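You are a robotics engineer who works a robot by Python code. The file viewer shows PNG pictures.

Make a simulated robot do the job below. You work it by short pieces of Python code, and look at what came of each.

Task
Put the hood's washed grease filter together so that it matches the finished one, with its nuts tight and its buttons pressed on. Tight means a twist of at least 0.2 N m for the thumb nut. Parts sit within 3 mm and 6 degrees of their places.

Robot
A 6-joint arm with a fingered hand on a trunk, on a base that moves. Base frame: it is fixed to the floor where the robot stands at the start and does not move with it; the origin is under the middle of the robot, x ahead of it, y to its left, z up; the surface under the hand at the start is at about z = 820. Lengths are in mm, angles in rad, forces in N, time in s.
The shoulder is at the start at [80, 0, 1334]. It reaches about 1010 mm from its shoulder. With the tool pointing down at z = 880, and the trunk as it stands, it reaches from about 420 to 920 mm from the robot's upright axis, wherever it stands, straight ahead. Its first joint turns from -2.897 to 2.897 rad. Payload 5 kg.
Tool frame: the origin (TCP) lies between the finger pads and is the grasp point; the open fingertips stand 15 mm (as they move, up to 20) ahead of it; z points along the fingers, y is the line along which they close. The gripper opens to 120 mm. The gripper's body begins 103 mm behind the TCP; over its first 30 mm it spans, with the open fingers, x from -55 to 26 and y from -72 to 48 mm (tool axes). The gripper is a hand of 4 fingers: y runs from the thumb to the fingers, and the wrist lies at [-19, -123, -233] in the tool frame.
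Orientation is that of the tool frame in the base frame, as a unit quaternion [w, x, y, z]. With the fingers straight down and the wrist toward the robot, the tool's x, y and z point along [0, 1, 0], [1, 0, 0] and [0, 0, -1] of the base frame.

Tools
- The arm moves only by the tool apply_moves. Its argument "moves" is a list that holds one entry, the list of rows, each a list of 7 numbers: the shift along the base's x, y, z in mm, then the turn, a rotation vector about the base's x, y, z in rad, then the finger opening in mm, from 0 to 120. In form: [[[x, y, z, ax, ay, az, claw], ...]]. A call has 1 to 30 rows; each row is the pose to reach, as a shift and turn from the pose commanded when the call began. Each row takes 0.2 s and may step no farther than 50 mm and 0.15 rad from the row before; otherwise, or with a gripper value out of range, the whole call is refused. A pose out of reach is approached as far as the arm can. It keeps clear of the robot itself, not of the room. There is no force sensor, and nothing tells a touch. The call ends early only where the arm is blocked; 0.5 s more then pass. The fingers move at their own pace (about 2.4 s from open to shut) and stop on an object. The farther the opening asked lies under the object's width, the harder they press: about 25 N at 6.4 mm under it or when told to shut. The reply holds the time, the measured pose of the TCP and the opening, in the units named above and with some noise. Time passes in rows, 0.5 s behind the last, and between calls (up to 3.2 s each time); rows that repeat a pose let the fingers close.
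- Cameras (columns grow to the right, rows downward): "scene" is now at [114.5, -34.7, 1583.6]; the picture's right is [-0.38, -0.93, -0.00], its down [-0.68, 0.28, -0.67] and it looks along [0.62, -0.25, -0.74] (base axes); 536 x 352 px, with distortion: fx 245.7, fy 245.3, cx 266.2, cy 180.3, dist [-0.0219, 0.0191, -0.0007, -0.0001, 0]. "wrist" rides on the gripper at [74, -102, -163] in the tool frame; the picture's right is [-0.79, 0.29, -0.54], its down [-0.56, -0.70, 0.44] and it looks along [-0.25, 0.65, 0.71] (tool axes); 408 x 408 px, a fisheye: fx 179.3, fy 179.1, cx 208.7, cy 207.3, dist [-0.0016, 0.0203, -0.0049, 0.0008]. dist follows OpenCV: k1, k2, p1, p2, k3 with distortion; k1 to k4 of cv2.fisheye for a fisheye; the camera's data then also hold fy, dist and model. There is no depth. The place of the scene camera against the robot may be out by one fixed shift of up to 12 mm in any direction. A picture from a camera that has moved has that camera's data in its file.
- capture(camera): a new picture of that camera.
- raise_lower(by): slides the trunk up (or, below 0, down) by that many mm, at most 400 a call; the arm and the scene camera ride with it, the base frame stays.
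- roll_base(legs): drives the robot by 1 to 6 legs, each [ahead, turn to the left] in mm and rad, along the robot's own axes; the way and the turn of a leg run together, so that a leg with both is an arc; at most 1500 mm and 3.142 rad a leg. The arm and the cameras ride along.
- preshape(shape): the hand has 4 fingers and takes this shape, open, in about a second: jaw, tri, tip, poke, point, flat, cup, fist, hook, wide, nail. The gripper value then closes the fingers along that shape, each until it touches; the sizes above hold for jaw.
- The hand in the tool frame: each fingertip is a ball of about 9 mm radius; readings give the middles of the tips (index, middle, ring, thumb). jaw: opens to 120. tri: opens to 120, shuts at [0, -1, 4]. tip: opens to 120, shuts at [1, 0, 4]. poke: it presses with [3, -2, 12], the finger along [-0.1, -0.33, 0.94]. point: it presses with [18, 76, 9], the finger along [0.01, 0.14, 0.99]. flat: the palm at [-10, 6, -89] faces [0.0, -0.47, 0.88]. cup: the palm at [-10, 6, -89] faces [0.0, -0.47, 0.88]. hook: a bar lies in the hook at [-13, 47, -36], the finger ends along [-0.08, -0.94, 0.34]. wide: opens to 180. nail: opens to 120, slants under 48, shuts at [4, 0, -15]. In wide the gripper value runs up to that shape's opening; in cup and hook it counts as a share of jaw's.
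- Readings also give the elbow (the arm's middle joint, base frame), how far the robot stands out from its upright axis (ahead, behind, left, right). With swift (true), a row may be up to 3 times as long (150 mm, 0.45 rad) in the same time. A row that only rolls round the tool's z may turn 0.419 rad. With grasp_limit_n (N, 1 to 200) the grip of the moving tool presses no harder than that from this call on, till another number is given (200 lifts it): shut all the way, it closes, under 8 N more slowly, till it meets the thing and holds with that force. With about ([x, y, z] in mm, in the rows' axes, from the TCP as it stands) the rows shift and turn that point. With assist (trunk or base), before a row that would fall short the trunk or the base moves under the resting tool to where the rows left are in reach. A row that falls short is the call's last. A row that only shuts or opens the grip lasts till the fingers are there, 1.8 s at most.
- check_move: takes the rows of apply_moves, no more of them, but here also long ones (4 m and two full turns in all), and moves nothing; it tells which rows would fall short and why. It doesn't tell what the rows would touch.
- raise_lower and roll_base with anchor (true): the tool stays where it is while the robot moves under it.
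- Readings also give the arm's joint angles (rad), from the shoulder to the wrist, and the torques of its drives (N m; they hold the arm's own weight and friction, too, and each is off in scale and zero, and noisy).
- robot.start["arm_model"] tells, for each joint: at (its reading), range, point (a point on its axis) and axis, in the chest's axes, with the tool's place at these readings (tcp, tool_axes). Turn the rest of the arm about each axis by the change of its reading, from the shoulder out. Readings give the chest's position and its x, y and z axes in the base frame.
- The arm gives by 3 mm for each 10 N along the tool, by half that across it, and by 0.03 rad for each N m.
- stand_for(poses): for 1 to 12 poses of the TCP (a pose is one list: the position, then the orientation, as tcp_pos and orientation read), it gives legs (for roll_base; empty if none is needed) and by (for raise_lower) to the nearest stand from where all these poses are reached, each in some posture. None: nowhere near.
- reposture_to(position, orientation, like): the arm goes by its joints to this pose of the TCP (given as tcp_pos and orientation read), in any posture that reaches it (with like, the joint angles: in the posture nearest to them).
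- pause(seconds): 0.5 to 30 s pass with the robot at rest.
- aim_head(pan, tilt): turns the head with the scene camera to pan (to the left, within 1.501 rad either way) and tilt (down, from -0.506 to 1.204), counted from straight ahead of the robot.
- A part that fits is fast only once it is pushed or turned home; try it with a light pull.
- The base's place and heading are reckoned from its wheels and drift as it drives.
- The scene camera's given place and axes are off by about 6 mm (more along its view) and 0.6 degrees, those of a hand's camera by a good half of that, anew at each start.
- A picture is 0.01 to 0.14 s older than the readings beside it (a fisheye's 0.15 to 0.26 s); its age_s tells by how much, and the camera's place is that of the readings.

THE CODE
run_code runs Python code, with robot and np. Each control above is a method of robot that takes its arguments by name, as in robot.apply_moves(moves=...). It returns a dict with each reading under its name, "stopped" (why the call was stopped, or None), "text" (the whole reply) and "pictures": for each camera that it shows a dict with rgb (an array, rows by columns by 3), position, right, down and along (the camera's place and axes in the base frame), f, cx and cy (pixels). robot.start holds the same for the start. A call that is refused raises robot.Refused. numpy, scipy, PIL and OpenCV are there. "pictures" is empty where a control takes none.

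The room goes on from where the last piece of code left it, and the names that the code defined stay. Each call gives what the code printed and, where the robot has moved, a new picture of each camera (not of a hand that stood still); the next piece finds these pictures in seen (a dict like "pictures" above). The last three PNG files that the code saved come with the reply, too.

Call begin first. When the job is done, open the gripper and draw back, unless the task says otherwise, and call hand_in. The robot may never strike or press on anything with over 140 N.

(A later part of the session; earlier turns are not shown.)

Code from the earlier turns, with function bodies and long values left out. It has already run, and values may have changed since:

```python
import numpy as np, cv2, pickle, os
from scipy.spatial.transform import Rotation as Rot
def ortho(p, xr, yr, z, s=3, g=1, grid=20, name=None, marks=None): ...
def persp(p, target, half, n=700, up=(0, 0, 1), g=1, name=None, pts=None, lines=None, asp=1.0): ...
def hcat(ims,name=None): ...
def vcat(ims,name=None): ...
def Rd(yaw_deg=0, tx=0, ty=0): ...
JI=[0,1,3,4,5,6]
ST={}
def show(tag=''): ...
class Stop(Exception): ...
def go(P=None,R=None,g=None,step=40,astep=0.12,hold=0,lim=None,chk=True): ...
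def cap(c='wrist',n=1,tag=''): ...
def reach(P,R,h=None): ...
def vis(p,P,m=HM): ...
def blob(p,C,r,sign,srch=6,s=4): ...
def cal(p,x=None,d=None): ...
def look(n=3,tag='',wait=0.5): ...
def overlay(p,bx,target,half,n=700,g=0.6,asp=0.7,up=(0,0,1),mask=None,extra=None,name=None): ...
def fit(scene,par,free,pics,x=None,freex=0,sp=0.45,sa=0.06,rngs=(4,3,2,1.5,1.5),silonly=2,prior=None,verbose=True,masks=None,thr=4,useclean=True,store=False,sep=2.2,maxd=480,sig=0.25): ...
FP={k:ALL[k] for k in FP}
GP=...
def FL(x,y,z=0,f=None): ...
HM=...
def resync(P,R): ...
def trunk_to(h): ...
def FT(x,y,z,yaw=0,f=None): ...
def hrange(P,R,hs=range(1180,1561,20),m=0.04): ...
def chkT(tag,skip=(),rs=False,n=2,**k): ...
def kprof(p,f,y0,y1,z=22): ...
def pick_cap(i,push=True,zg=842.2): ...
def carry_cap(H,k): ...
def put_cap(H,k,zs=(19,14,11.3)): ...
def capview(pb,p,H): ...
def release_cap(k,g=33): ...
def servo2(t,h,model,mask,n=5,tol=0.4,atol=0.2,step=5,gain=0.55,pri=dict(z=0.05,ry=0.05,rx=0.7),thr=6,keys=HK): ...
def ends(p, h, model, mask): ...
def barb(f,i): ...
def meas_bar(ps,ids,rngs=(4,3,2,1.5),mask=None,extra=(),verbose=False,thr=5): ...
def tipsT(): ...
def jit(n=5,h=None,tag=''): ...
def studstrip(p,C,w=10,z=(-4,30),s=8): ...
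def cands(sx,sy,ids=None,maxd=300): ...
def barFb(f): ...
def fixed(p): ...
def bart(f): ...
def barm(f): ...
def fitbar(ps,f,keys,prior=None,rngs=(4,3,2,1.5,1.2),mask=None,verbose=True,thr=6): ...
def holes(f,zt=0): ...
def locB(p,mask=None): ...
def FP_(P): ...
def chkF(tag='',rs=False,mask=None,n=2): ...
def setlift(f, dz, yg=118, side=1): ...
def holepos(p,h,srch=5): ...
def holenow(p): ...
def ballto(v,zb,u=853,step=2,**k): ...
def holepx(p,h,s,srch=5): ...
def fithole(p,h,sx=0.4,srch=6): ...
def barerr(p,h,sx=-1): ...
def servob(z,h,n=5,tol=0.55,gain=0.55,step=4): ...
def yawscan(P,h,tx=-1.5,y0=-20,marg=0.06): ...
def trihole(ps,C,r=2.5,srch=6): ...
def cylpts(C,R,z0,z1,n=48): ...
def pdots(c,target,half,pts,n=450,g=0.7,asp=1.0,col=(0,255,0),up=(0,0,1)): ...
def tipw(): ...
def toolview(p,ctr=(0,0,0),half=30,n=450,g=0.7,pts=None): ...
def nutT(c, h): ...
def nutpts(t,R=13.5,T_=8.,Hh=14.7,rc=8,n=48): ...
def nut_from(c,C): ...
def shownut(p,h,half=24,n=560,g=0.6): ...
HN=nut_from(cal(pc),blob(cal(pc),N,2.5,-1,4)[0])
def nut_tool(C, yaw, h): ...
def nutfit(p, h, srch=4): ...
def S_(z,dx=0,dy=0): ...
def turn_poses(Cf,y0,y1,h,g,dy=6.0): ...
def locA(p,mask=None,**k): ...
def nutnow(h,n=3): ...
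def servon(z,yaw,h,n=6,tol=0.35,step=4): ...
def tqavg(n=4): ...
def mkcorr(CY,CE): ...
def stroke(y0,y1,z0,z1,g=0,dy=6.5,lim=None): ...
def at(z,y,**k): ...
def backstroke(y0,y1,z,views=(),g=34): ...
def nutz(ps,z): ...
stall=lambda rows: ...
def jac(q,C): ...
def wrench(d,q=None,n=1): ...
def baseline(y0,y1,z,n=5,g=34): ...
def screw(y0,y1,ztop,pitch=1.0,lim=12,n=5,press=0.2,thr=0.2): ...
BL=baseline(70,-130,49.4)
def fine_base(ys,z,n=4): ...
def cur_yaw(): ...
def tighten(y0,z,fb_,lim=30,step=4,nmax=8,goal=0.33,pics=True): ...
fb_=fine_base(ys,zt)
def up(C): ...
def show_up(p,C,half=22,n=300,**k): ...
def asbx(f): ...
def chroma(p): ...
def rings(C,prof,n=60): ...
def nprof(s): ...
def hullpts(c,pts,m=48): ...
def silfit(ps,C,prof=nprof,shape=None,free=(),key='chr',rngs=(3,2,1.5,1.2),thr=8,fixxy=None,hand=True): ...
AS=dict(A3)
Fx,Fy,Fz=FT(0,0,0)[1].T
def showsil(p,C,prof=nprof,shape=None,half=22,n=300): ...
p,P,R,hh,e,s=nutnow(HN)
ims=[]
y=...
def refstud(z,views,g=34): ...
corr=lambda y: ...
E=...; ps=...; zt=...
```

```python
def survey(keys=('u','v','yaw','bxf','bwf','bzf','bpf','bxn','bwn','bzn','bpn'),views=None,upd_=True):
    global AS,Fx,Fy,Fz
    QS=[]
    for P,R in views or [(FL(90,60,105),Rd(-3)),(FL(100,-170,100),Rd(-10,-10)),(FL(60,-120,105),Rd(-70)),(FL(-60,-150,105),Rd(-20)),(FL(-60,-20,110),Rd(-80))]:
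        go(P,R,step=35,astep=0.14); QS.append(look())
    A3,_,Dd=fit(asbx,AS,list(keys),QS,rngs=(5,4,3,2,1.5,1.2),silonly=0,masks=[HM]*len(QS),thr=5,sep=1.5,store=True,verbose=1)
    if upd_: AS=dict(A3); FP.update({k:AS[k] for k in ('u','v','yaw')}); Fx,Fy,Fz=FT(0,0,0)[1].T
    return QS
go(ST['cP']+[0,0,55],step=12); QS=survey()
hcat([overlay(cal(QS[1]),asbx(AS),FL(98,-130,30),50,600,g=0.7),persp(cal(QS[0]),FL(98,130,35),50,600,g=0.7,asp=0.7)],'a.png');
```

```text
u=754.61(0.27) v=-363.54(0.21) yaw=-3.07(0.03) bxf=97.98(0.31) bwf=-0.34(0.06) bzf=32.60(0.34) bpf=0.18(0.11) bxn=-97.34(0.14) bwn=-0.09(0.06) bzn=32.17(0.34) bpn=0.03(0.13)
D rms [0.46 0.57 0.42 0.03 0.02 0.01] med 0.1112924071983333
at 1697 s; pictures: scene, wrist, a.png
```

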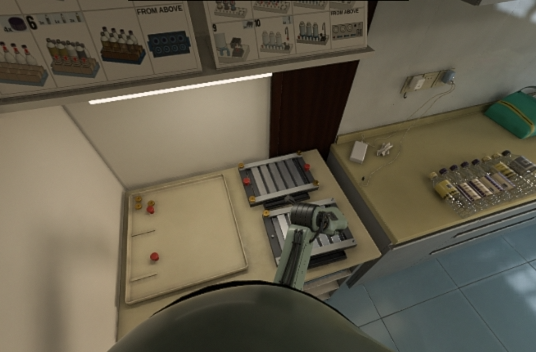

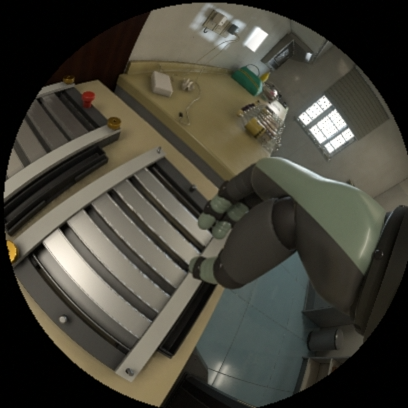

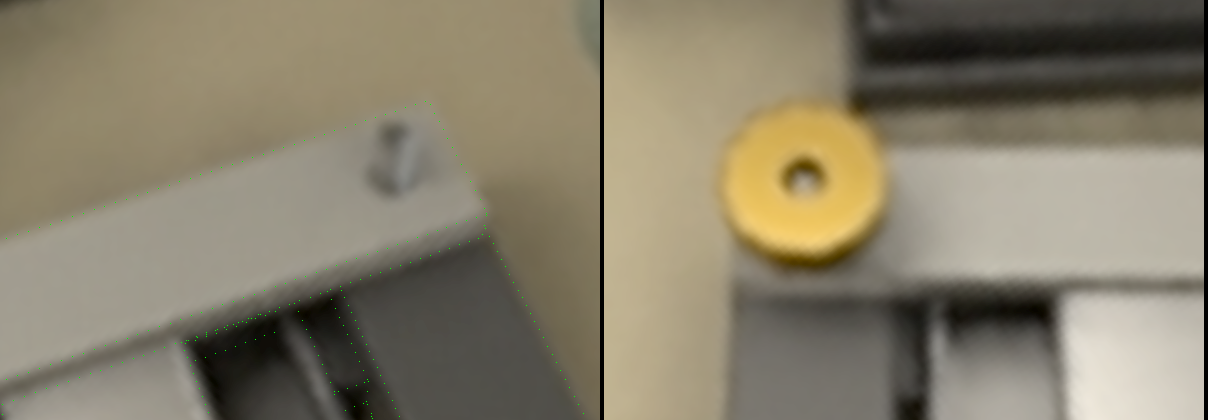

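```python
for nm,P in (('A',(1070,228,842)),('B',(1070,279.5,842)),('C',(1110,279,842)),('btn',(1025,227,856))):
    for yw in (20,35,45,60,75):
        print(nm,yw,[ (tx,hrange(np.array(P,float),Rd(yw,tx))) for tx in (-1.5,-8,-15)])
print(reach((1110,279,842),Rd(40,-5),1200), reach((1070,228,842),Rd(50,-1.5),1280))
```

```text
A 20 [(-1.5, (1200, 1440)), (-8, (1240, 1480)), (-15, (1260, 1480))]
A 35 [(-1.5, (1180, 1420)), (-8, (1220, 1460)), (-15, (1240, 1460))]
A 45 [(-1.5, (1180, 1400)), (-8, (1200, 1420)), (-15, (1240, 1440))]
A 60 [(-1.5, (1180, 1360)), (-8, (1180, 1380)), (-15, (1200, 1380))]
A 75 [(-1.5, (1180, 1260)), (-8, (1180, 1280)), (-15, (1180, 1300))]
B 20 [(-1.5, (1180, 1420)), (-8, (1220, 1440)), (-15, (1240, 1460))]
B 35 [(-1.5, (1180, 1400)), (-8, (1200, 1420)), (-15, (1240, 1440))]
B 45 [(-1.5, (1180, 1380)), (-8, (1180, 1400)), (-15, (1220, 1420))]
B 60 [(-1.5, (1180, 1320)), (-8, (1180, 1340)), (-15, (1180, 1360))]
B 75 [(-1.5, (1180, 1220)), (-8, (1180, 1260)), (-15, (1180, 1260))]
C 20 [(-1.5, (1180, 1340)), (-8, (1180, 1380)), (-15, (1200, 1400))]
C 35 [(-1.5, (1180, 1320)), (-8, (1180, 1360)), (-15, (1200, 1380))]
C 45 [(-1.5, (1180, 1280)), (-8, (1180, 1320)), (-15, (1180, 1360))]
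C 60 [(-1.5, None), (-8, (1180, 1240)), (-15, (1180, 1280))]
C 75 [(-1.5, None), (-8, None), (-15, None)]
btn 20 [(-1.5, (1240, 1520)), (-8, (1260, 1540)), (-15, (1300, 1540))]
btn 35 [(-1.5, (1220, 1520)), (-8, (1260, 1520)), (-15, (1280, 1540))]
btn 45 [(-1.5, (1220, 1500)), (-8, (1240, 1500)), (-15, (1260, 1520))]
btn 60 [(-1.5, (1180, 1460)), (-8, (1220, 1460)), (-15, (1240, 1480))]
btn 75 [(-1.5, (1180, 1400)), (-8, (1180, 1400)), (-15, (1180, 1400))]
e 0.0 q [-0.33  0.99  0.85  0.28 -1.16 -0.4 ] el [ 692.   68. 1010.] wr [1013.  172. 1063.] e 0.0 q [-0.25  0.86  0.91  0.4  -1.23 -0.66] el [ 671.   35. 1043.] wr [1002.  117. 1072.]
at 1697 s; pictures: none, as the robot has not moved
```

```python
go((830,-150,960),Rd(-10),step=35); go((930,80,950),Rd(25),step=35); trunk_to(1262); show()
NV2=[]
for P,R in (((1040,150,910),Rd(10)),((1090,190,905),Rd(25)),((1060,225,905),Rd(50))):
    go(P,R,step=25); NV2.append(chkT('v',(),rs=True))
NUT={}
for nm,C in (('A',(1070,228,841.4)),('B',(1070,279.5,841.4)),('C',(1110,279,841.4))):
    qs=[p for p in NV2 if vis(cal(p),np.array([C],float))[0]]
    NUT[nm]=np.mean([blob(cal(p),np.array(C,float),2.5,-1,5)[0] for p in qs],0); print(nm,len(qs),NUT[nm],trihole(qs,C) if len(qs)>1 else '')
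hcat([ortho(cal(p),(990,1190),(180,360),842,2.7,0.8) for p in NV2],'a.png');
```

```text
P [930.43  77.97 949.7 ] err [ 0.43 -2.03 -0.3 ] [-0.    0.26 -0.24] gap 33.7 q [-0.12  0.55  1.94  0.2  -1.87 -0.2 ] el [593. -15. 937.]
v 573 at [1039.92  148.41  909.32] vis-cmd [-0.08 -1.59 -0.68] [-0.15  0.04  0.11] tq [27.1   8.21] gap 33.7
v 574 at [1090.67  190.21  905.18] vis-cmd [0.67 0.21 0.18] [ 0.14 -0.12 -0.05] tq [30.31  8.56] gap 33.7
v 575 at [1060.47  224.67  905.51] vis-cmd [ 0.47 -0.33  0.51] [-0.34  0.09 -0.09] tq [31.58  8.36] gap 33.7
A 3 [1070.08  228.28  841.4 ] (array([1071.7 ,  228.61,  838.47]), [array([ 0.2, -0.1]), array([ 0.2, -0. ]), array([-0.4, -0. ])])
B 3 [1070.21  280.26  841.4 ] (array([1071.32,  280.95,  839.38]), [array([ 0.2, -0.3]), array([0.2, 0. ]), array([-0.4,  0.1])])
C 2 [1109.74  280.35  841.4 ] (array([1110.8 ,  280.83,  839.92]), [array([-0.1, -0.1]), array([0.1, 0.1])])
at 1711 s; pictures: scene, wrist, a.png
```

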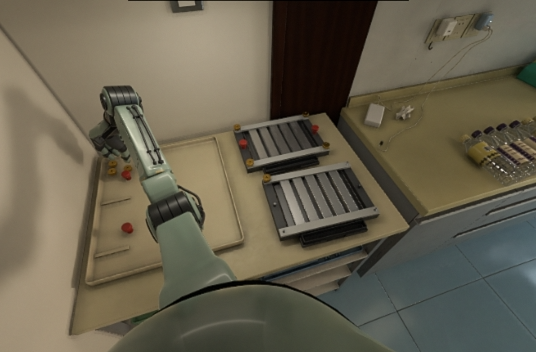

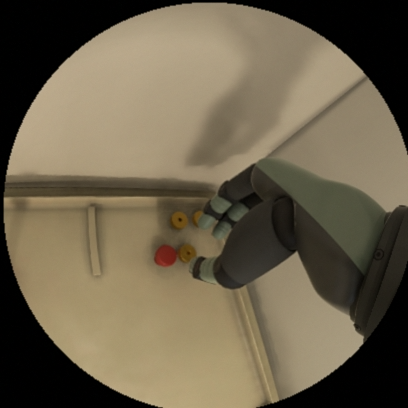

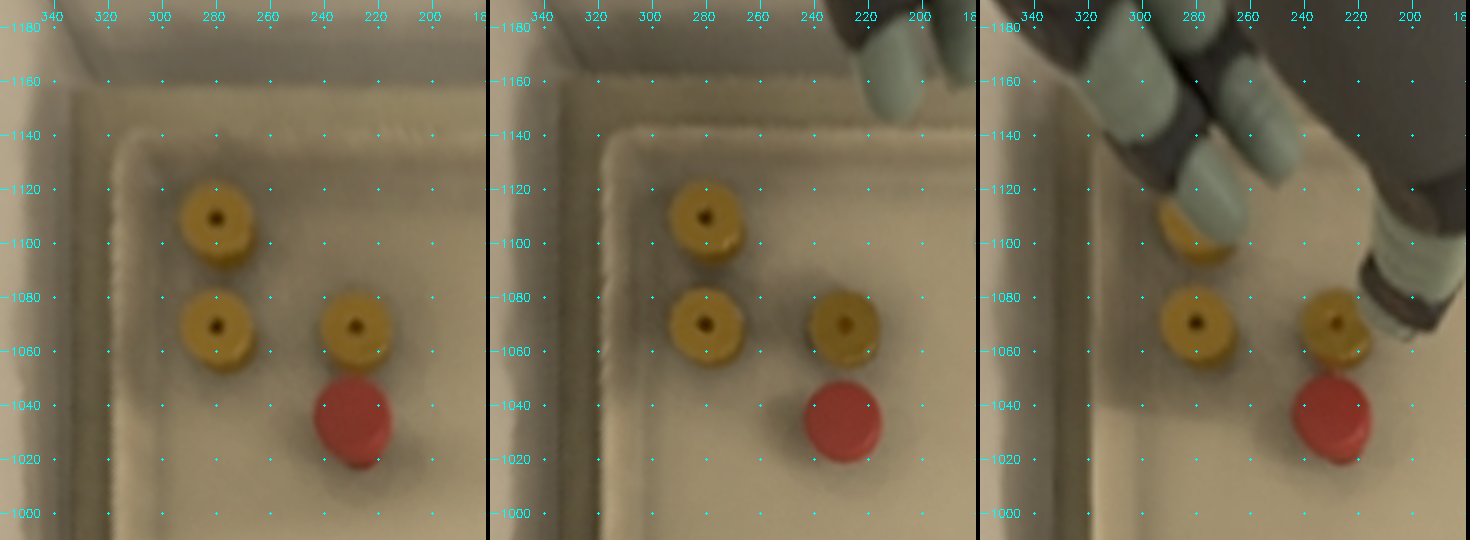

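```python
for nm in 'ABC': print(nm,silfit(NV2[:2],NUT[nm])[0])
def pick_nut(N,yaw,g=33,dzg=0.6):
    Rg=Rd(yaw,-1.5); N=np.array(N,float); o=-(Rg@np.array([0.8,1.3,0]))*[1,1,0]
    go(N+o+[0,0,45],Rg,g=g,step=20); p=chkT('45',(),rs=True)
    go(N+o+[0,0,18],Rg,step=7); p1=chkT('18',(),rs=True)
    b_,s=blob(cal(p1),N,2.5,-1,5); print('hole',b_,s)
    if s<6 or np.linalg.norm(b_-N)>3: raise Stop('nut not there')
    N=(N+b_)/2
    go(N+o+[0,0,6],Rg,step=4); go(N+o+[0,0,dzg],Rg,step=2); p2=chkT('low',())
    go(g=0,lim=12,hold=3); pc=chkT('closed',()); b_,s=blob(cal(pc),N,2.5,-1,4); h=nut_from(cal(pc),b_); print(h,s,ST['tips'][[0,1,3]].ravel())
    go(ST['cP']+[0,0,10],step=3); go(ST['cP']+[0,0,40],step=10); pl=look(n=4); h2,s=nutfit(pl,h); print(h2['x'],h2['y'],s,ST['gap'])
    hcat([shownut(p2,nut_from(cal(p2),N),n=450,half=40),shownut(pc,h,n=450),shownut(pl,h2,n=450)],'a.png')
    return h2
HN2=pick_nut(NUT['A'],52)
```

```text
A [1070.47  228.74  841.13]
B [1072.44  281.96  838.68]
C [1111.85  281.27  839.9 ]
45 576 at [1070.01  227.07  886.56] vis-cmd [0.1  0.3  0.16] [ 0.05  0.26 -0.32] tq [30.8   9.12] gap 33.7
18 577 at [1069.85  226.37  859.61] vis-cmd [-0.07 -0.4   0.21] [-0.04 -0.18  0.18] tq [30.19  8.98] gap 33.7
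hole [1070.48  227.73  841.4 ] 6.531735516298873
low 578 at [1069.9   226.62  843.12] vis-cmd [-0.21  0.13  1.12] [-0.12 -0.12  0.15] tq [29.74  7.55] gap 33.7
closed 579 at [1069.67  226.48  842.89] vis-cmd [-0.44 -0.01  0.89] [-0.11 -0.12  0.15] tq [30.47  8.01] gap 17.2
{'x': np.float64(-0.7598113277590675), 'y': np.float64(0.6542933933434183), 'z': np.float64(1.5074826814556048), 'rx': np.float64(1.4848327634448921), 'ry': np.float64(0.16340305147699713)} 4.406857654755278 [ 11.4  15.8   4.6 -11.9  17.3   4.4   0.5 -20.3   3.3]
-0.4555950244552349 0.572596990221939 7.476280981244198 16.7
at 1722 s; pictures: scene, wrist, a.png
```

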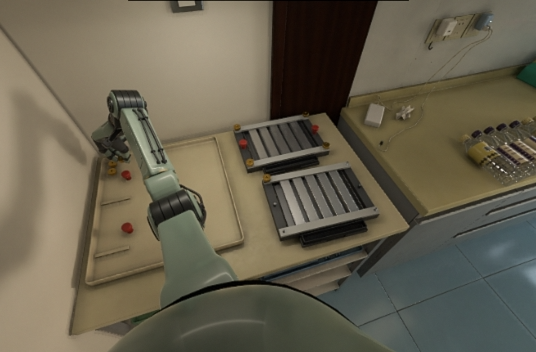

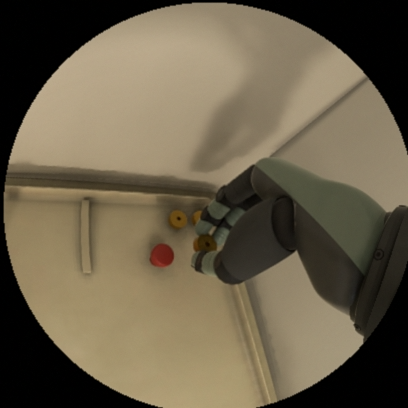

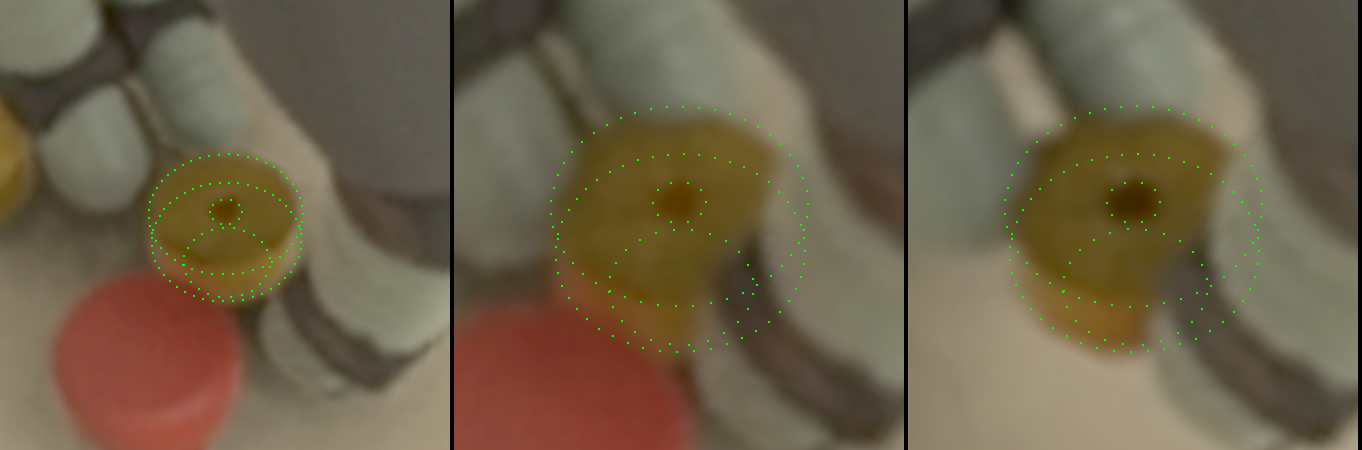

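```python
P=FL(98,-146,52)
for h in (1240,1270,1300,1330): print(h,yawscan(P,h))
go((960,100,950),Rd(30,-1.5),step=30); trunk_to(1310)
go((900,-200,950),Rd(10,-1.5),step=30)
SX,SY=1,-1; HN=dict(HN2)
go(*nut_tool(S_(115),25,HN),step=30); go(*nut_tool(S_(90),25,HN),step=15); p,P,R,hh,e,s=nutnow(HN); print(P-ST['cP'],hh); resync(P,R); HN.update(x=hh['x'],y=hh['y']); show()
hcat([shownut(p,HN,n=450),persp(cal(p),S_(55),50,700,g=0.7,pts=[S_(44.5),S_(32.3)])],'a.png');
```

```text
1240 [(-120, 4), (50, 2)]
1270 [(-140, 4), (50, 2)]
1300 [(-150, 2), (50, 2)]
1330 [(-150, 2), (40, 2)]
[-1.3  -1.35 -1.29] {'x': np.float64(-0.19003617366240633), 'y': np.float64(0.5768730441526344), 'z': np.float64(1.5074826814556048), 'rx': np.float64(1.4848327634448921), 'ry': np.float64(0.16340305147699713)}
 P [ 844.86 -514.23  912.6 ] err [ 2.27  1.55 -0.1 ] [0.02 0.02 0.1 ] gap 16.6 q [ 0.94  0.85  1.05  0.67 -1.72 -1.23] el [ 540. -313. 1069.]
at 1732 s; pictures: scene, wrist, a.png
```

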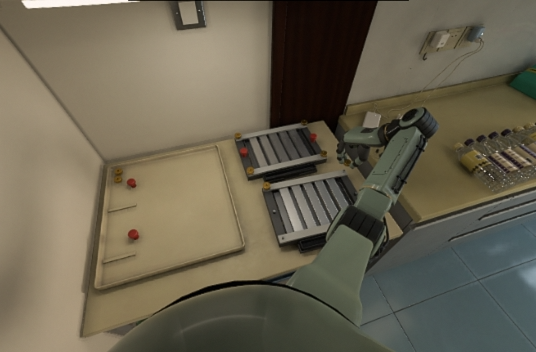

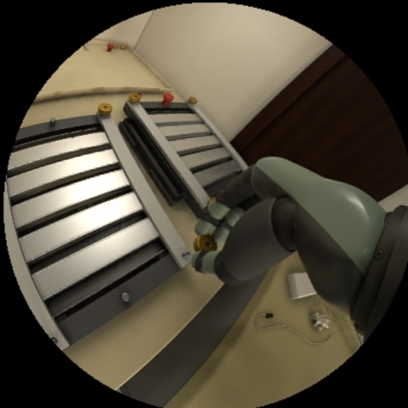

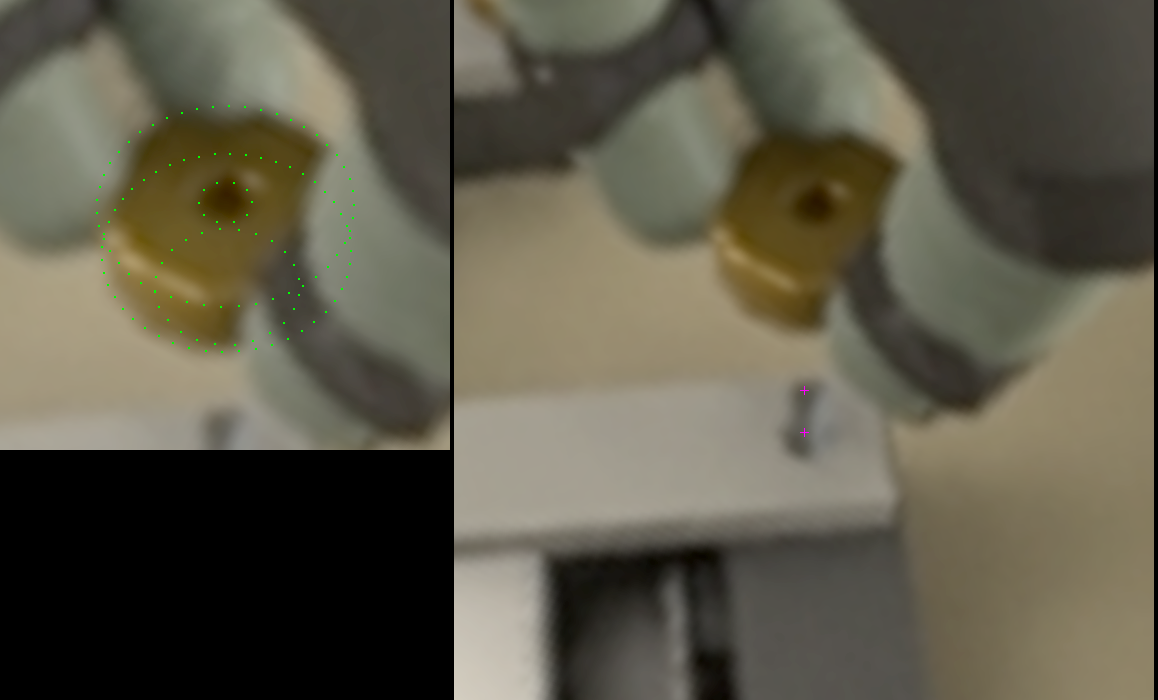

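```python
def seat_nut(yaw):
    cmd,p=servon(62.5,yaw,HN,n=6,tol=0.4)
    resync(ST['cP']+(S_(62.5)-cmd),ST['cR'])
    hh,_=nutfit(p,HN); h0=dict(hh); ims=[]
    for zc in (60.5,58.5,56.5,54.5,52.7,51.6,50.6,49.8):
        at(zc,yaw,step=1.5); p,P,R,hh,e,s=nutnow(HN)
        print('zc %.1f'%zc,e,'inhand %.2f %.2f'%(hh['x'],hh['y']),ST['tq'][JI],ST['gap']); ims.append(shownut(p,HN,n=190))
        if e[2]-zc>0.9 or np.hypot(hh['x']-h0['x'],hh['y']-h0['y'])>1.2: break
    hcat(ims,'a.png'); return zc,e
zc,e=seat_nut(25)
```

```text
servo 582 [ 0.6   0.67 62.96] inhand -0.13 0.53 [29.97  7.69]
servo 583 [ 0.76  0.27 62.55] inhand -0.26 0.54 [29.62  8.41]
servo 584 [ 0.55  0.16 62.65] inhand -0.28 0.26 [29.3   8.13]
servo 585 [-0.01  0.68 62.05] inhand -0.06 0.70 [30.72  7.26]
servo 586 [-0.56  0.12 62.87] inhand -0.10 0.20 [29.42  7.98]
servo 587 [-0.38 -0.02 62.46] inhand -0.10 0.24 [29.72  7.82]
zc 60.5 [-0.38 -0.38 60.87] inhand -0.14 0.14 [ 0.51 29.09  8.17  1.22  0.12 -0.1 ] 16.6
zc 58.5 [-0.14 -1.18 59.07] inhand -0.51 0.03 [ 0.31 29.75  7.98  1.14  0.12 -0.03] 16.0
zc 56.5 [-0.43 -1.15 56.77] inhand -0.54 0.17 [ 0.66 29.9   8.23  1.26  0.09  0.02] 16.0
zc 54.5 [-0.07 -1.12 54.9 ] inhand -0.50 0.28 [ 1.02 29.87  7.83  1.16  0.22 -0.06] 15.5
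zc 52.7 [ 0.21 -0.44 52.8 ] inhand -0.06 0.67 [ 0.77 29.9   7.77  1.2   0.04 -0.07] 16.2
zc 51.6 [-0.37 -0.54 51.04] inhand 0.08 0.21 [ 0.36 30.99  8.77  1.43  0.49 -0.06] 16.2
zc 50.6 [ 0.03 -0.38 50.73] inhand 0.05 0.59 [ 0.9  30.29  8.08  1.16  0.32 -0.09] 16.2
zc 49.8 [ 0.29 -0.34 50.37] inhand -0.27 0.60 [ 0.36 28.42  6.78  1.15 -0.19  0.05] 16.5
at 1747 s; pictures: scene, wrist, a.png
```

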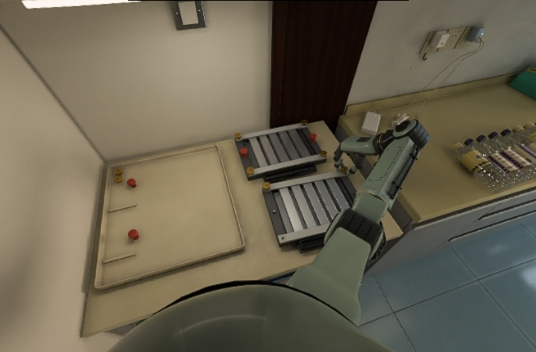

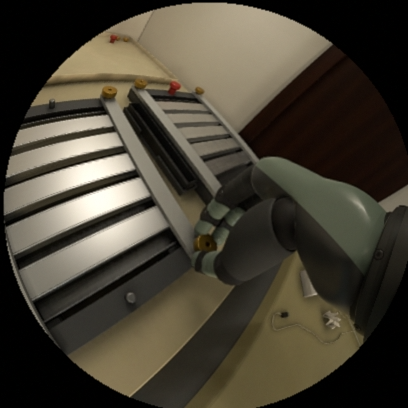

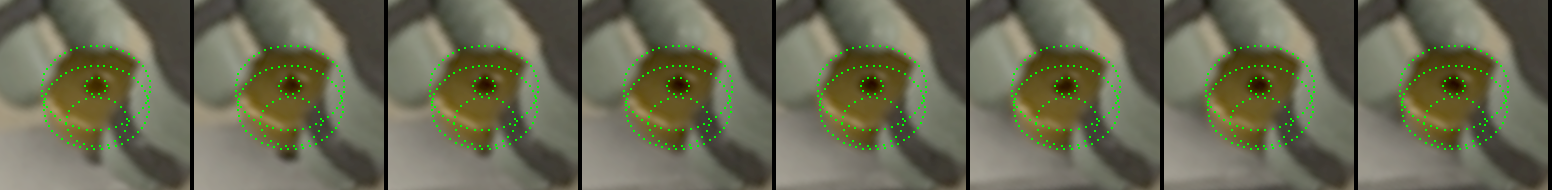

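```python
def first_stroke(y0,y1,zc):
    y=y0
    for yn in np.linspace(y0,y1,4)[1:]:
        zn=zc-abs(yn-y)/360; stroke(y,yn,zc,zn); y=yn; zc=zn
        p,P,R,hh,e,s=nutnow(HN); print(round(y),'zc %.2f'%zc,e,'inhand %.2f %.2f'%(hh['x'],hh['y']),ST['tq'][JI],ST['gap'])
    t0=tqavg(2)[JI]; at(zc+3,y,step=1); p,P,R,hh,e2,s=nutnow(HN); print('pull: rose %.1f of 3, force %s'%(e2[2]-e[2],wrench(tqavg(2)[JI]-t0)[:3].round(1)))
    at(zc+0.8,y,step=1); go(g=34,hold=2); return y,zc+0.8
Y0,Y1=28,-136
y,z=first_stroke(25,Y1,49.8)
HN=dict(x=0.6,y=1.0,z=0.8,rx=1.5,ry=0.)
ps,E=refstud(z,(Y1,-95,-55,-15,Y0)); resync(ST['cP']+E.mean(0)*0.7,ST['cR'])
print(FP_(silfit(ps,S_(50.5))[0]),nutz(ps,50.5))
hcat([persp(cal(q),S_(45),22,300,g=0.7) for q in ps],'a.png');
```

```text
-29 zc 49.65 [-0.89  0.01 51.33] inhand -1.00 -0.30 [-0.46 24.17  8.09  0.88  0.68  0.1 ] 16.3
-82 zc 49.50 [-0.07 -0.47 50.41] inhand -0.81 1.25 [ 0.96 24.85  7.95 -0.79  0.78 -0.12] 15.5
-136 zc 49.35 [-0.06  0.02 50.43] inhand -0.43 0.87 [ 0.55 28.85  7.29 -1.06 -0.49 -0.15] 15.4
pull: rose 0.3 of 3, force [0.4 2.6 4.4]
-136 [0.2 0.5 0.8] read [-0.7 -0.6  0.6] yaw 0.06
-95 [-0.4  1.3  0.2] read [-0.9  0.6  1.3] yaw 0.25
-55 [0.2 0.8 0.4] read [-0.4  0.5  0.1] yaw 0.14
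-15 [-0.3  0.7  0.8] read [-0.1  0.3  0.5] yaw -0.00
28 [0.2 0.1 0.9] read [-1.2  0.4  1.5] yaw 0.09
[  98.29 -146.12   50.32] (array([-0.06, -0.41, 50.29]), np.float64(0.2))
at 1770 s; pictures: scene, wrist, a.png
```

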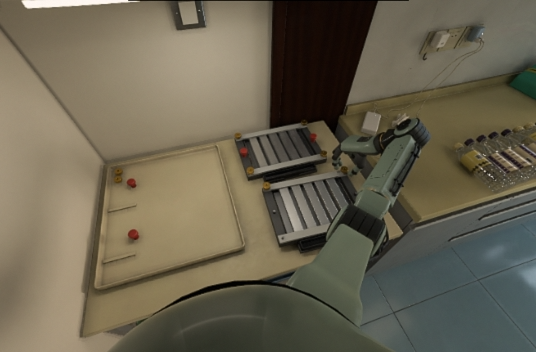

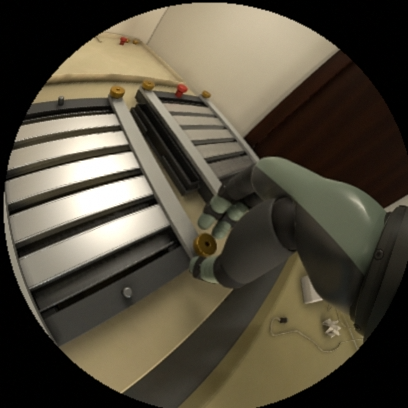

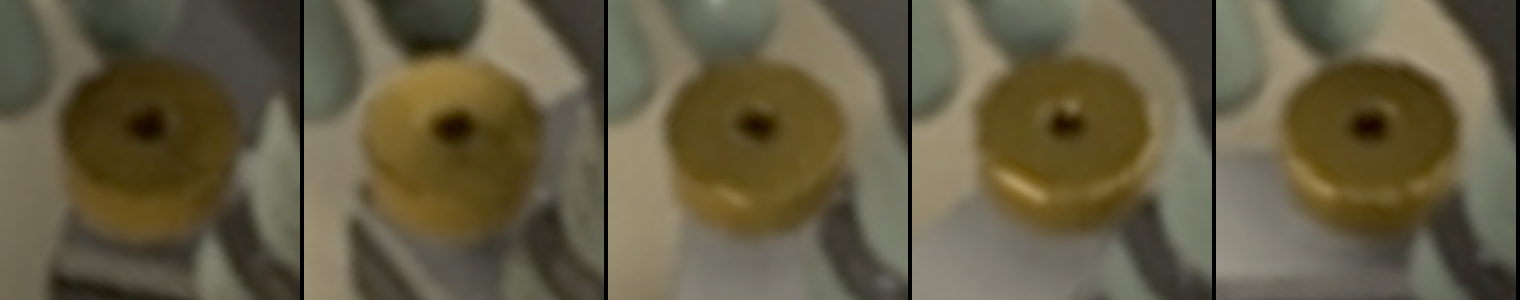

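```python
def screw(y0,y1,ztop,lim=12,n=4,thr=0.14):
    at(ztop,y0,step=2); go(g=0,lim=lim,hold=2)
    y=y0; z=ztop; M=[]; Fm=[]; G=[]
    for yn in np.linspace(y0,y1,n+1)[1:]:
        zn=z-abs(yn-y)/360; stroke(y,yn,z,zn); y=yn; z=zn
        w=wrench(ST['tq'][JI]-BL[round(y)])
        if -w[5]>thr*0.8: w=wrench(tqavg(4)[JI]-BL[round(y)])
        M.append(-w[5]); Fm.append(np.linalg.norm(w[:3])); G.append(ST['gap'])
        if M[-1]>thr and z<47.6: break
    print('z %.2f'%z,'twist',np.array(M),'force',np.array(Fm).round(1),'gap',G)
    return y,z,M[-1]
def back(y,y0,z,views):
    go(g=34,hold=2); E=[];ps=[]
    for yy in views:
        stroke(cur_yaw(),yy+1e-3,z,z,g=34,dy=7.5); p=look(n=2); P,R=locA(p,mask=HM); ps.append(p); E.append(P-ST['cP'])
    E=np.array(E).mean(0); resync(ST['cP']+E*0.6,ST['cR']); X=FP_(silfit(ps,S_(z+0.5))[0]); print('   back: drift',E,'gauge',X); return X,ps
BL=baseline(Y0,Y1,50.3,n=4); backstroke(Y1,Y0,50.3)
zt=50.0
for it in range(7):
    y,z,M=screw(Y0,Y1,zt); zt=z
    X,ps=back(y,Y0,z,(Y1,-55,Y0))
    if M>0.14 and z<47.6: break
```

```text
z 49.54 twist [-0.04  0.03  0.08  0.05] force [1.8 1.2 1.3 2.8] gap [17.3, 17.0, 16.9, 16.9]
   back: drift [ 0.08  0.03 -0.2 ] gauge [  98.34 -146.11   49.69]
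z 49.09 twist [0.05 0.04 0.12 0.04] force [3.3 1.1 2.3 2.7] gap [16.7, 16.1, 15.8, 15.9]
   back: drift [ 0.14  0.09 -0.06] gauge [  98.34 -146.39   49.28]
z 48.63 twist [ 0.02  0.09  0.15 -0.05] force [2.1 1.5 2.6 1.4] gap [15.5, 15.6, 17.5, 17.4]
   back: drift [-0.14 -0.18  0.52] gauge [  98.32 -146.47   48.68]
z 48.18 twist [0.09 0.02 0.08 0.03] force [3.4 0.7 0.9 2.9] gap [16.8, 17.3, 15.9, 17.0]
   back: drift [-0.24  0.22  0.28] gauge [  98.08 -146.49   48.12]
z 47.72 twist [0.07 0.07 0.07 0.04] force [1.1 2.6 7.9 9.2] gap [17.6, 18.6, 17.2, 17.1]
   back: drift [-0.62 -0.22  0.14] gauge [  97.38 -146.53   48.59]
z 47.27 twist [ 0.03  0.06  0.06 -0.01] force [ 0.9  1.1 10.   7.8] gap [19.0, 19.9, 17.9, 18.0]
   back: drift [-0.36 -0.27 -0.02] gauge [  97.84 -146.58   48.31]
z 46.93 twist [0.11 0.01 0.35] force [ 2.2  2.1 10.9] gap [16.7, 16.7, 12.8]
   back: drift [-0.26 -0.59 -0.12] gauge [  98.12 -146.43   48.19]
at 1933 s; pictures: scene, wrist
```

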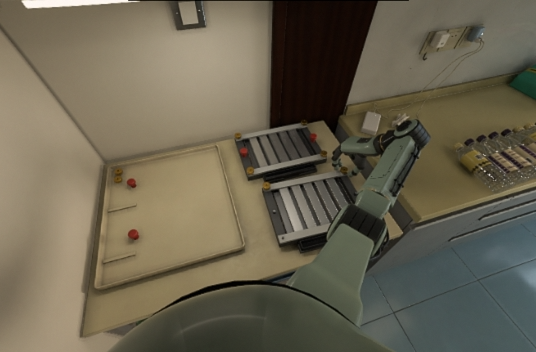

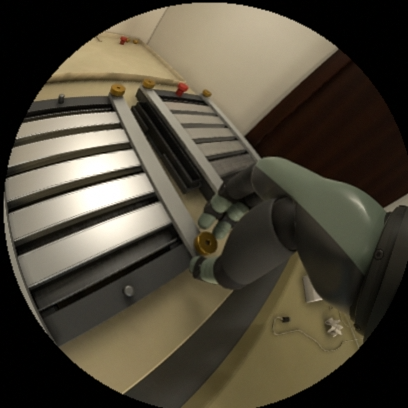

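```python
at(75,Y0,step=10)
QS=[]
for P,R in [(FL(110,-190,85),Rd(15)),(FL(120,-200,85),Rd(-30)),(FL(95,-215,85),Rd(-80)),(FL(60,-200,85),Rd(-125))]:
    try: go(P,R,step=30,astep=0.14); QS.append(look())
    except Stop: pass
A3,_,Dd=fit(asbx,AS,['u','v','yaw','bxf','bwf','bzf','bpf'],QS,rngs=(4,3,2,1.5,1.2),silonly=0,masks=[HM]*len(QS),thr=5,sep=1.5,store=True,verbose=1)
X=silfit(QS,S_(48))[0]; print('mine',X-FL(98,-146,0,A3))
G_=FL(-98,-146,48,GP); XG=silfit(QS,G_)[0]; print('finished',XG-G_+[0,0,48+GP['z0']-FP['z0']])
vcat([hcat([persp(cal(p),S_(42),25,375,g=0.6) for p in QS]),hcat([persp(cal(p),G_-[0,0,6],25,375,g=0.6) for p in QS])],'a.png');
```

```text
u=754.76(0.30) v=-363.68(0.23) yaw=-2.99(0.04) bxf=98.05(0.20) bwf=-0.42(0.07) bzf=31.88(0.45) bpf=-0.13(0.15)
626 742 0.09 [-0.13 -0.78 -0.72 -0.02 -0.03  0.01]
627 330 0.14 [-0.17  0.45 -0.3  -0.03 -0.   -0.03]
628 368 0.07 [ 0.03  0.46 -0.72 -0.03 -0.06  0.02]
629 562 0.11 [ 0.27 -0.12 -0.81 -0.07 -0.02  0.01]
D rms [0.17 0.51 0.2  0.02 0.02 0.02] med 0.10016590469088635
mine [-0.03 -0.33 48.91]
finished [-0.63 -0.15 48.95]
at 1942 s; pictures: scene, wrist, a.png
```

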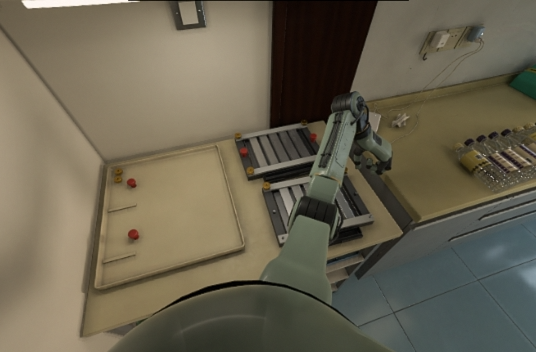

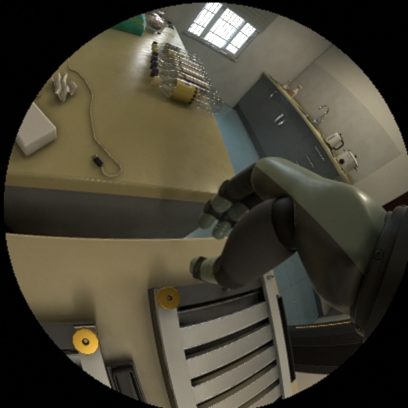

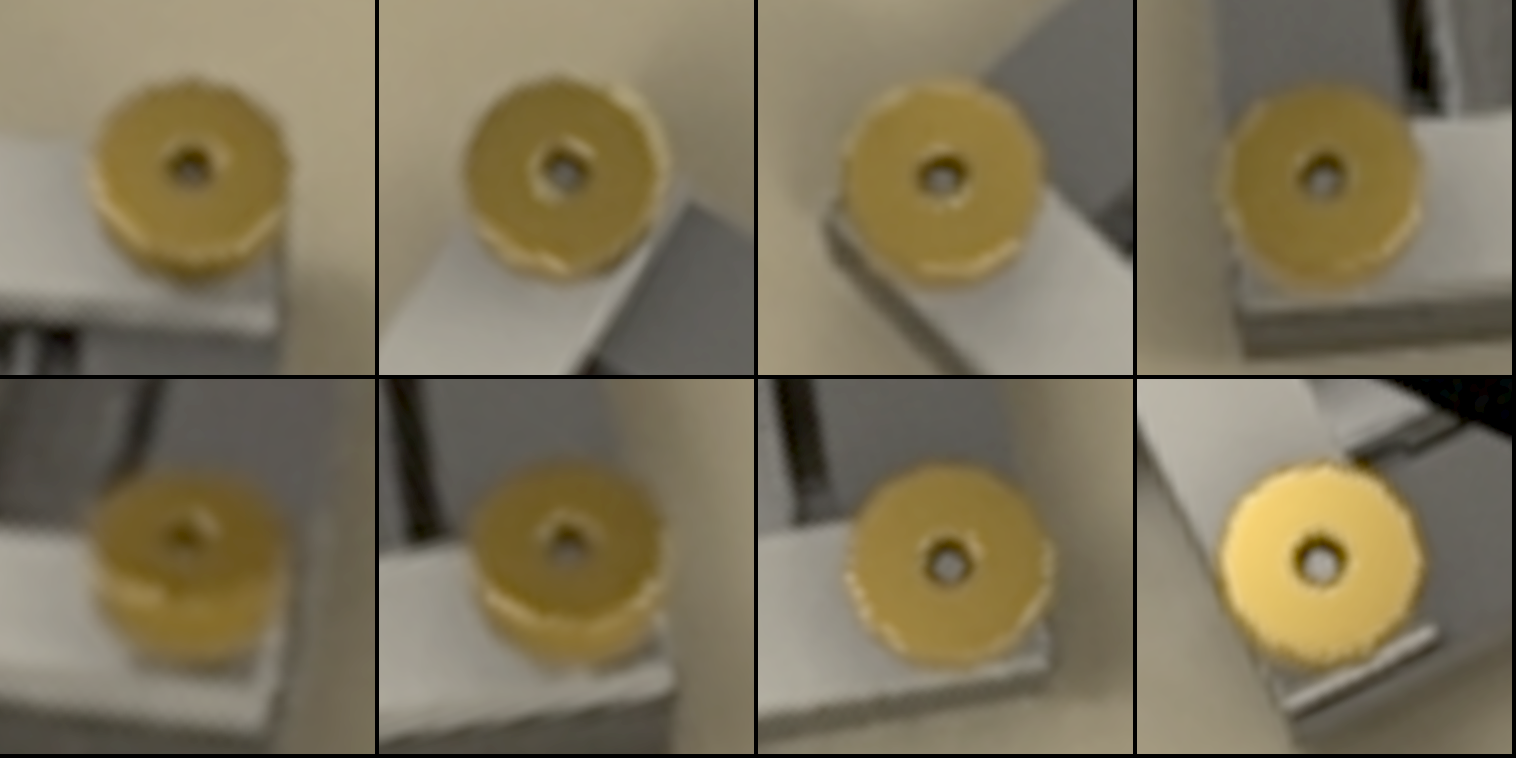

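```python
go(FL(100,-170,95),Rd(-50),step=30,astep=0.14); go(*nut_tool(S_(85),20,HN),step=25,astep=0.14); at(60,20,step=10); at(49,20,step=4)
p=look(n=2); P,R=locA(p,mask=HM); print(P-ST['cP']); resync(ST['cP']+(P-ST['cP'])*0.6,ST['cR'])
zt=46.3; at(zt,20,step=2)
ys=[16,4,-8,-20,-32]; fb_=fine_base(ys,zt,n=5)
y,Ms=tighten(16,zt,fb_,lim=25,step=5,nmax=9,goal=0.33)
```

```text
[-0.15  0.36 -0.6 ]
y 16 twist 0.04 (J6 -0.01) F [ 0.8 -1.1  0.5] yawerr 0.40 gap 19.0 [ 11.   18.1   3.4 -11.   18.    4.4  -0.7 -19.    2.9]
y 11 twist 0.08 (J6 0.00) F [ 1.2 -1.5  0.2] yawerr 0.13 gap 18.4 [ 11.7  17.4   5.  -11.3  16.9   3.9  -0.1 -19.4   3.1]
y 6 twist 0.11 (J6 0.07) F [-0.3 -0.6  0.6] yawerr 0.27 gap 18.2 [ 11.7  17.4   5.  -10.8  17.1   4.7  -0.1 -19.4   3.1]
y 1 twist 0.02 (J6 -0.02) F [ 0.1 -1.  -0. ] yawerr 0.23 gap 18.2 [ 12.   17.1   4.6 -10.8  17.1   4.7  -0.1 -19.4   3.1]
y -4 twist 0.09 (J6 0.03) F [-0.2 -0.8 -0.1] yawerr 0.09 gap 18.2 [ 12.   17.1   4.6 -10.8  17.1   4.7  -0.1 -19.4   3.1]
y -9 twist 0.06 (J6 0.01) F [-0.1 -1.   0.3] yawerr 0.33 gap 18.3 [ 11.   16.8   4.3 -10.7  17.2   4.3  -0.1 -19.4   3.1]
y -14 twist 0.06 (J6 0.01) F [ 0.3 -1.1  0.2] yawerr -0.04 gap 18.3 [ 11.   16.8   4.3 -10.7  17.2   4.3  -0.1 -19.4   3.1]
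y -19 twist 0.00 (J6 -0.03) F [ 0.8 -2.2  2.3] yawerr 0.18 gap 18.0 [ 12.3  17.3   4.3 -12.   17.3   4.3   0.1 -17.6   3.4]
y -24 twist 0.04 (J6 0.03) F [ 1.7 -2.6  2.1] yawerr 0.10 gap 17.7 [ 12.3  17.3   4.3 -12.   17.3   4.3   0.1 -17.6   3.4]
y -29 twist 0.02 (J6 0.00) F [ 0.4 -1.8  1.8] yawerr 0.13 gap 18.8 [ 11.   17.5   3.7 -10.7  16.6   4.3   0.8 -19.6   3.8]
at 1998 s; pictures: scene, wrist, a.png
```

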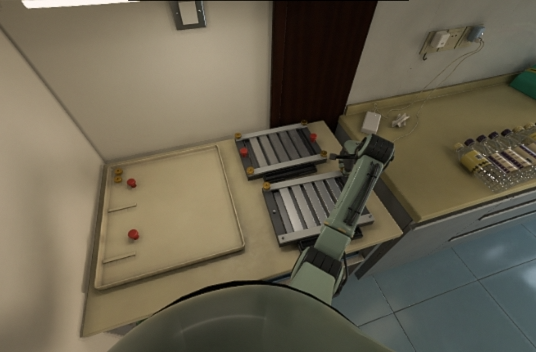

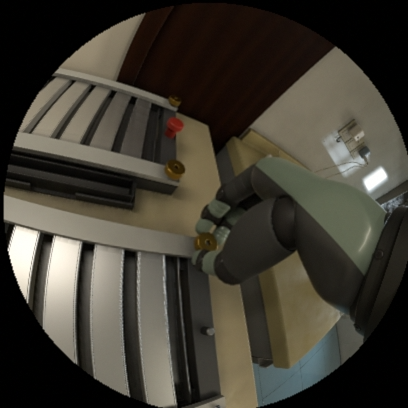

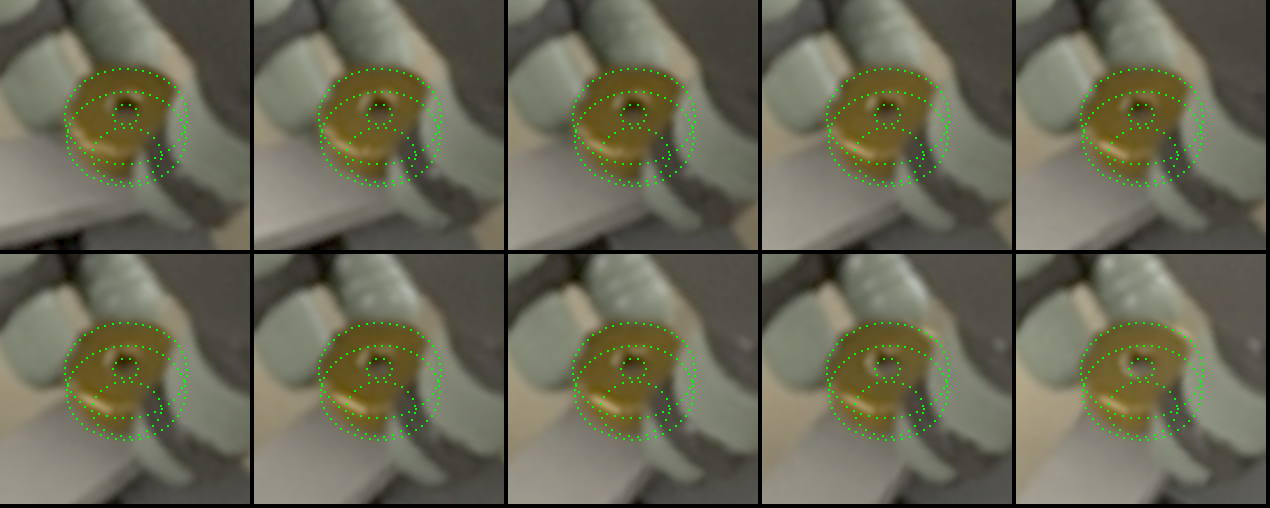

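```python
def mkbase(ya,yb,z,n=7,k=3):
    stroke(cur_yaw(),ya+5,z,z,g=34,dy=7.5); ys=np.linspace(ya,yb,n); V=[]; y=ya+5
    for yn in ys: stroke(y,yn,z,z,g=34); y=yn; V.append(tqavg(k)[JI])
    co=np.polyfit(ys,np.array(V),3); print('baseline rms',(np.array(V)-np.array([np.polyval(co,v) for v in ys])).std(0))
    return lambda y:np.polyval(co,y)
def recentre(z,y):
    stroke(cur_yaw(),y+1e-3,z,z,g=34,dy=7.5); p=look(n=2); P,R=locA(p,mask=HM); d=P-ST['cP']; resync(ST['cP']+d*0.5,ST['cR']); return d,p
def snug(ya,yb,z,fb_,lim=25,big=12,goal=0.33,rounds=6):
    for r in range(rounds):
        d,p=recentre(z,(ya+yb)/2); stroke(cur_yaw(),ya+4,z,z,g=34,dy=7.5); stroke(ya+4,ya,z,z,g=34)
        go(g=0,lim=lim,hold=3); y=ya; log=[]; M=0
        while y>yb+1:
            st=min(big if M<0.15 else 4,y-yb); stroke(y,y-st,z,z); y-=st
            w=wrench((ST['tq'][JI]+2*tqavg(2)[JI])/3-fb_(y))
            if -w[5]>0.13: w=(w+wrench(tqavg(3)[JI]-fb_(y)))/2
            M=-w[5]; log.append('%d:%.2f/%.0fN/%.0f'%(round(y),M,np.linalg.norm(w[:3]),ST['gap']))
            if M>goal or ST['gap']<13 or np.linalg.norm(w[:3])>9: break
        print('round',r,'drift',d.round(1),' '.join(log))
        if M>goal or ST['gap']<13 or np.linalg.norm(w[:3])>9: return y,M
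        go(g=34,hold=2)
    return y,M
go(g=34,hold=2); zt=46.6
fb2=mkbase(26,-54,zt)
y,M=snug(26,-54,zt,fb2,rounds=5)
p=look(n=2); shownut(p,HN,half=30); hcat([shownut(p,HN,half=30)],'a.png');
```

```text
baseline rms [0.12 0.11 0.11 0.02 0.03 0.02]
round 0 drift [-0.3 -0.   0.9] 14:0.08/5N/18 2:0.08/4N/18 -10:0.11/3N/18 -22:0.05/4N/18 -34:-0.00/3N/18 -46:0.06/5N/18 -54:0.10/5N/18
round 1 drift [-0.6 -0.3  0.4] 14:0.01/3N/16 2:0.05/3N/17 -10:0.08/3N/16 -22:0.03/4N/16 -34:0.01/3N/16 -46:0.06/2N/16 -54:0.08/4N/16
round 2 drift [ 0.1 -0.6  0.4] 14:0.09/3N/18 2:0.09/1N/18 -10:0.07/2N/18 -22:0.11/2N/18 -34:0.13/4N/18 -46:0.14/4N/18 -54:0.17/4N/17
round 3 drift [ 0.3 -0.2 -0.3] 14:0.11/4N/18 2:0.20/5N/18 -2:0.17/5N/19 -6:0.21/6N/19 -10:0.18/5N/18 -14:0.22/5N/18 -18:0.25/5N/18 -22:0.22/6N/19 -26:0.20/8N/19 -30:0.20/9N/18 -34:0.22/9N/18 -38:0.23/8N/18 -42:0.28/8N/18 -46:0.26/7N/18 -50:0.23/8N/18 -54:0.28/9N/18
at 2143 s; pictures: scene, wrist, a.png
```

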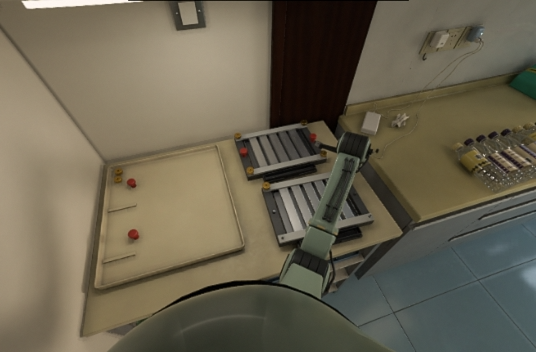

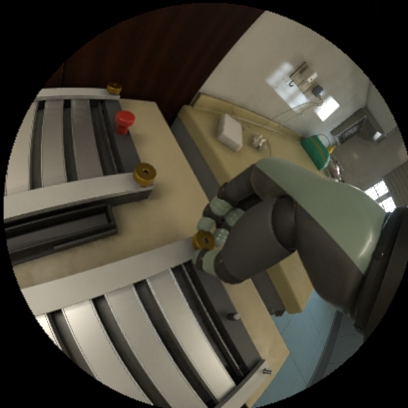

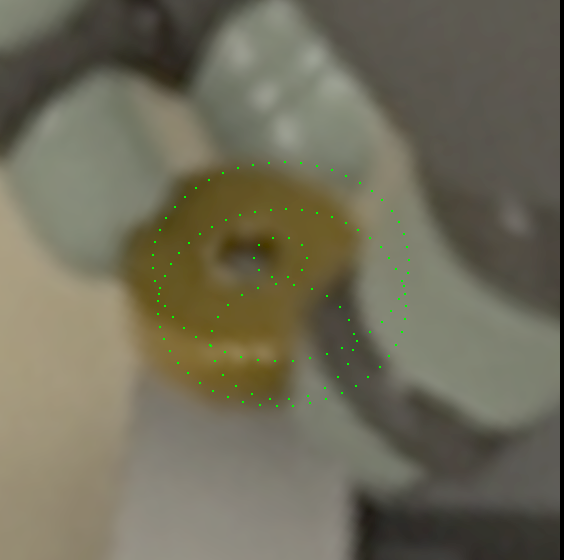

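```python
def release_meas(n=8):
    a=tqavg(n)[JI]; go(g=34,hold=2); b=tqavg(n)[JI]; w=wrench(a-b)
    print('held-released: twist %.2f'%-w[5],'F',w[:3].round(1),'d',(a-b).round(2),'plain solve',np.linalg.solve(jac(ST['q'],S_(45)),a-b).round(2)); return -w[5],a,b
P,R=locA(p); print('held vis-cmd',P-ST['cP'],'read',ST['P']-ST['cP'],ST['tips'][[0,1,3]].ravel())
M,a,b=release_meas(); print('vs baseline held',wrench(a-fb2(y)).round(2),'released',wrench(b-fb2(y)).round(2))
p=look(n=3); P,R=locA(p,mask=HM); print('open vis-cmd',P-ST['cP'],'read',ST['P']-ST['cP'],p['d'])
hcat([shownut(p,HN,half=30)],'a.png');
```

```text
held vis-cmd [-3.18 -1.24 -1.66] read [-3.17 -1.69 -0.67] [ 10.8  20.7   5.2 -11.2  13.9   4.4  -0.2 -18.3   3.5]
held-released: twist 0.27 F [ 8.   3.3 -0.1] d [-4.89  1.54  0.35  2.    0.8   0.6 ] plain solve [ 7.7   2.97 -0.08  0.09 -0.09 -0.2 ]
vs baseline held [ 8.14  3.26 -0.18  0.   -0.   -0.3 ] released [ 0.13 -0.02 -0.12 -0.   -0.   -0.03]
open vis-cmd [ 0.08  0.38 -1.7 ] read [ 0.42  1.13 -1.37] [-0.1  -0.47 -1.41  0.13  0.09 -0.22]
at 2153 s; pictures: scene, wrist, a.png
```

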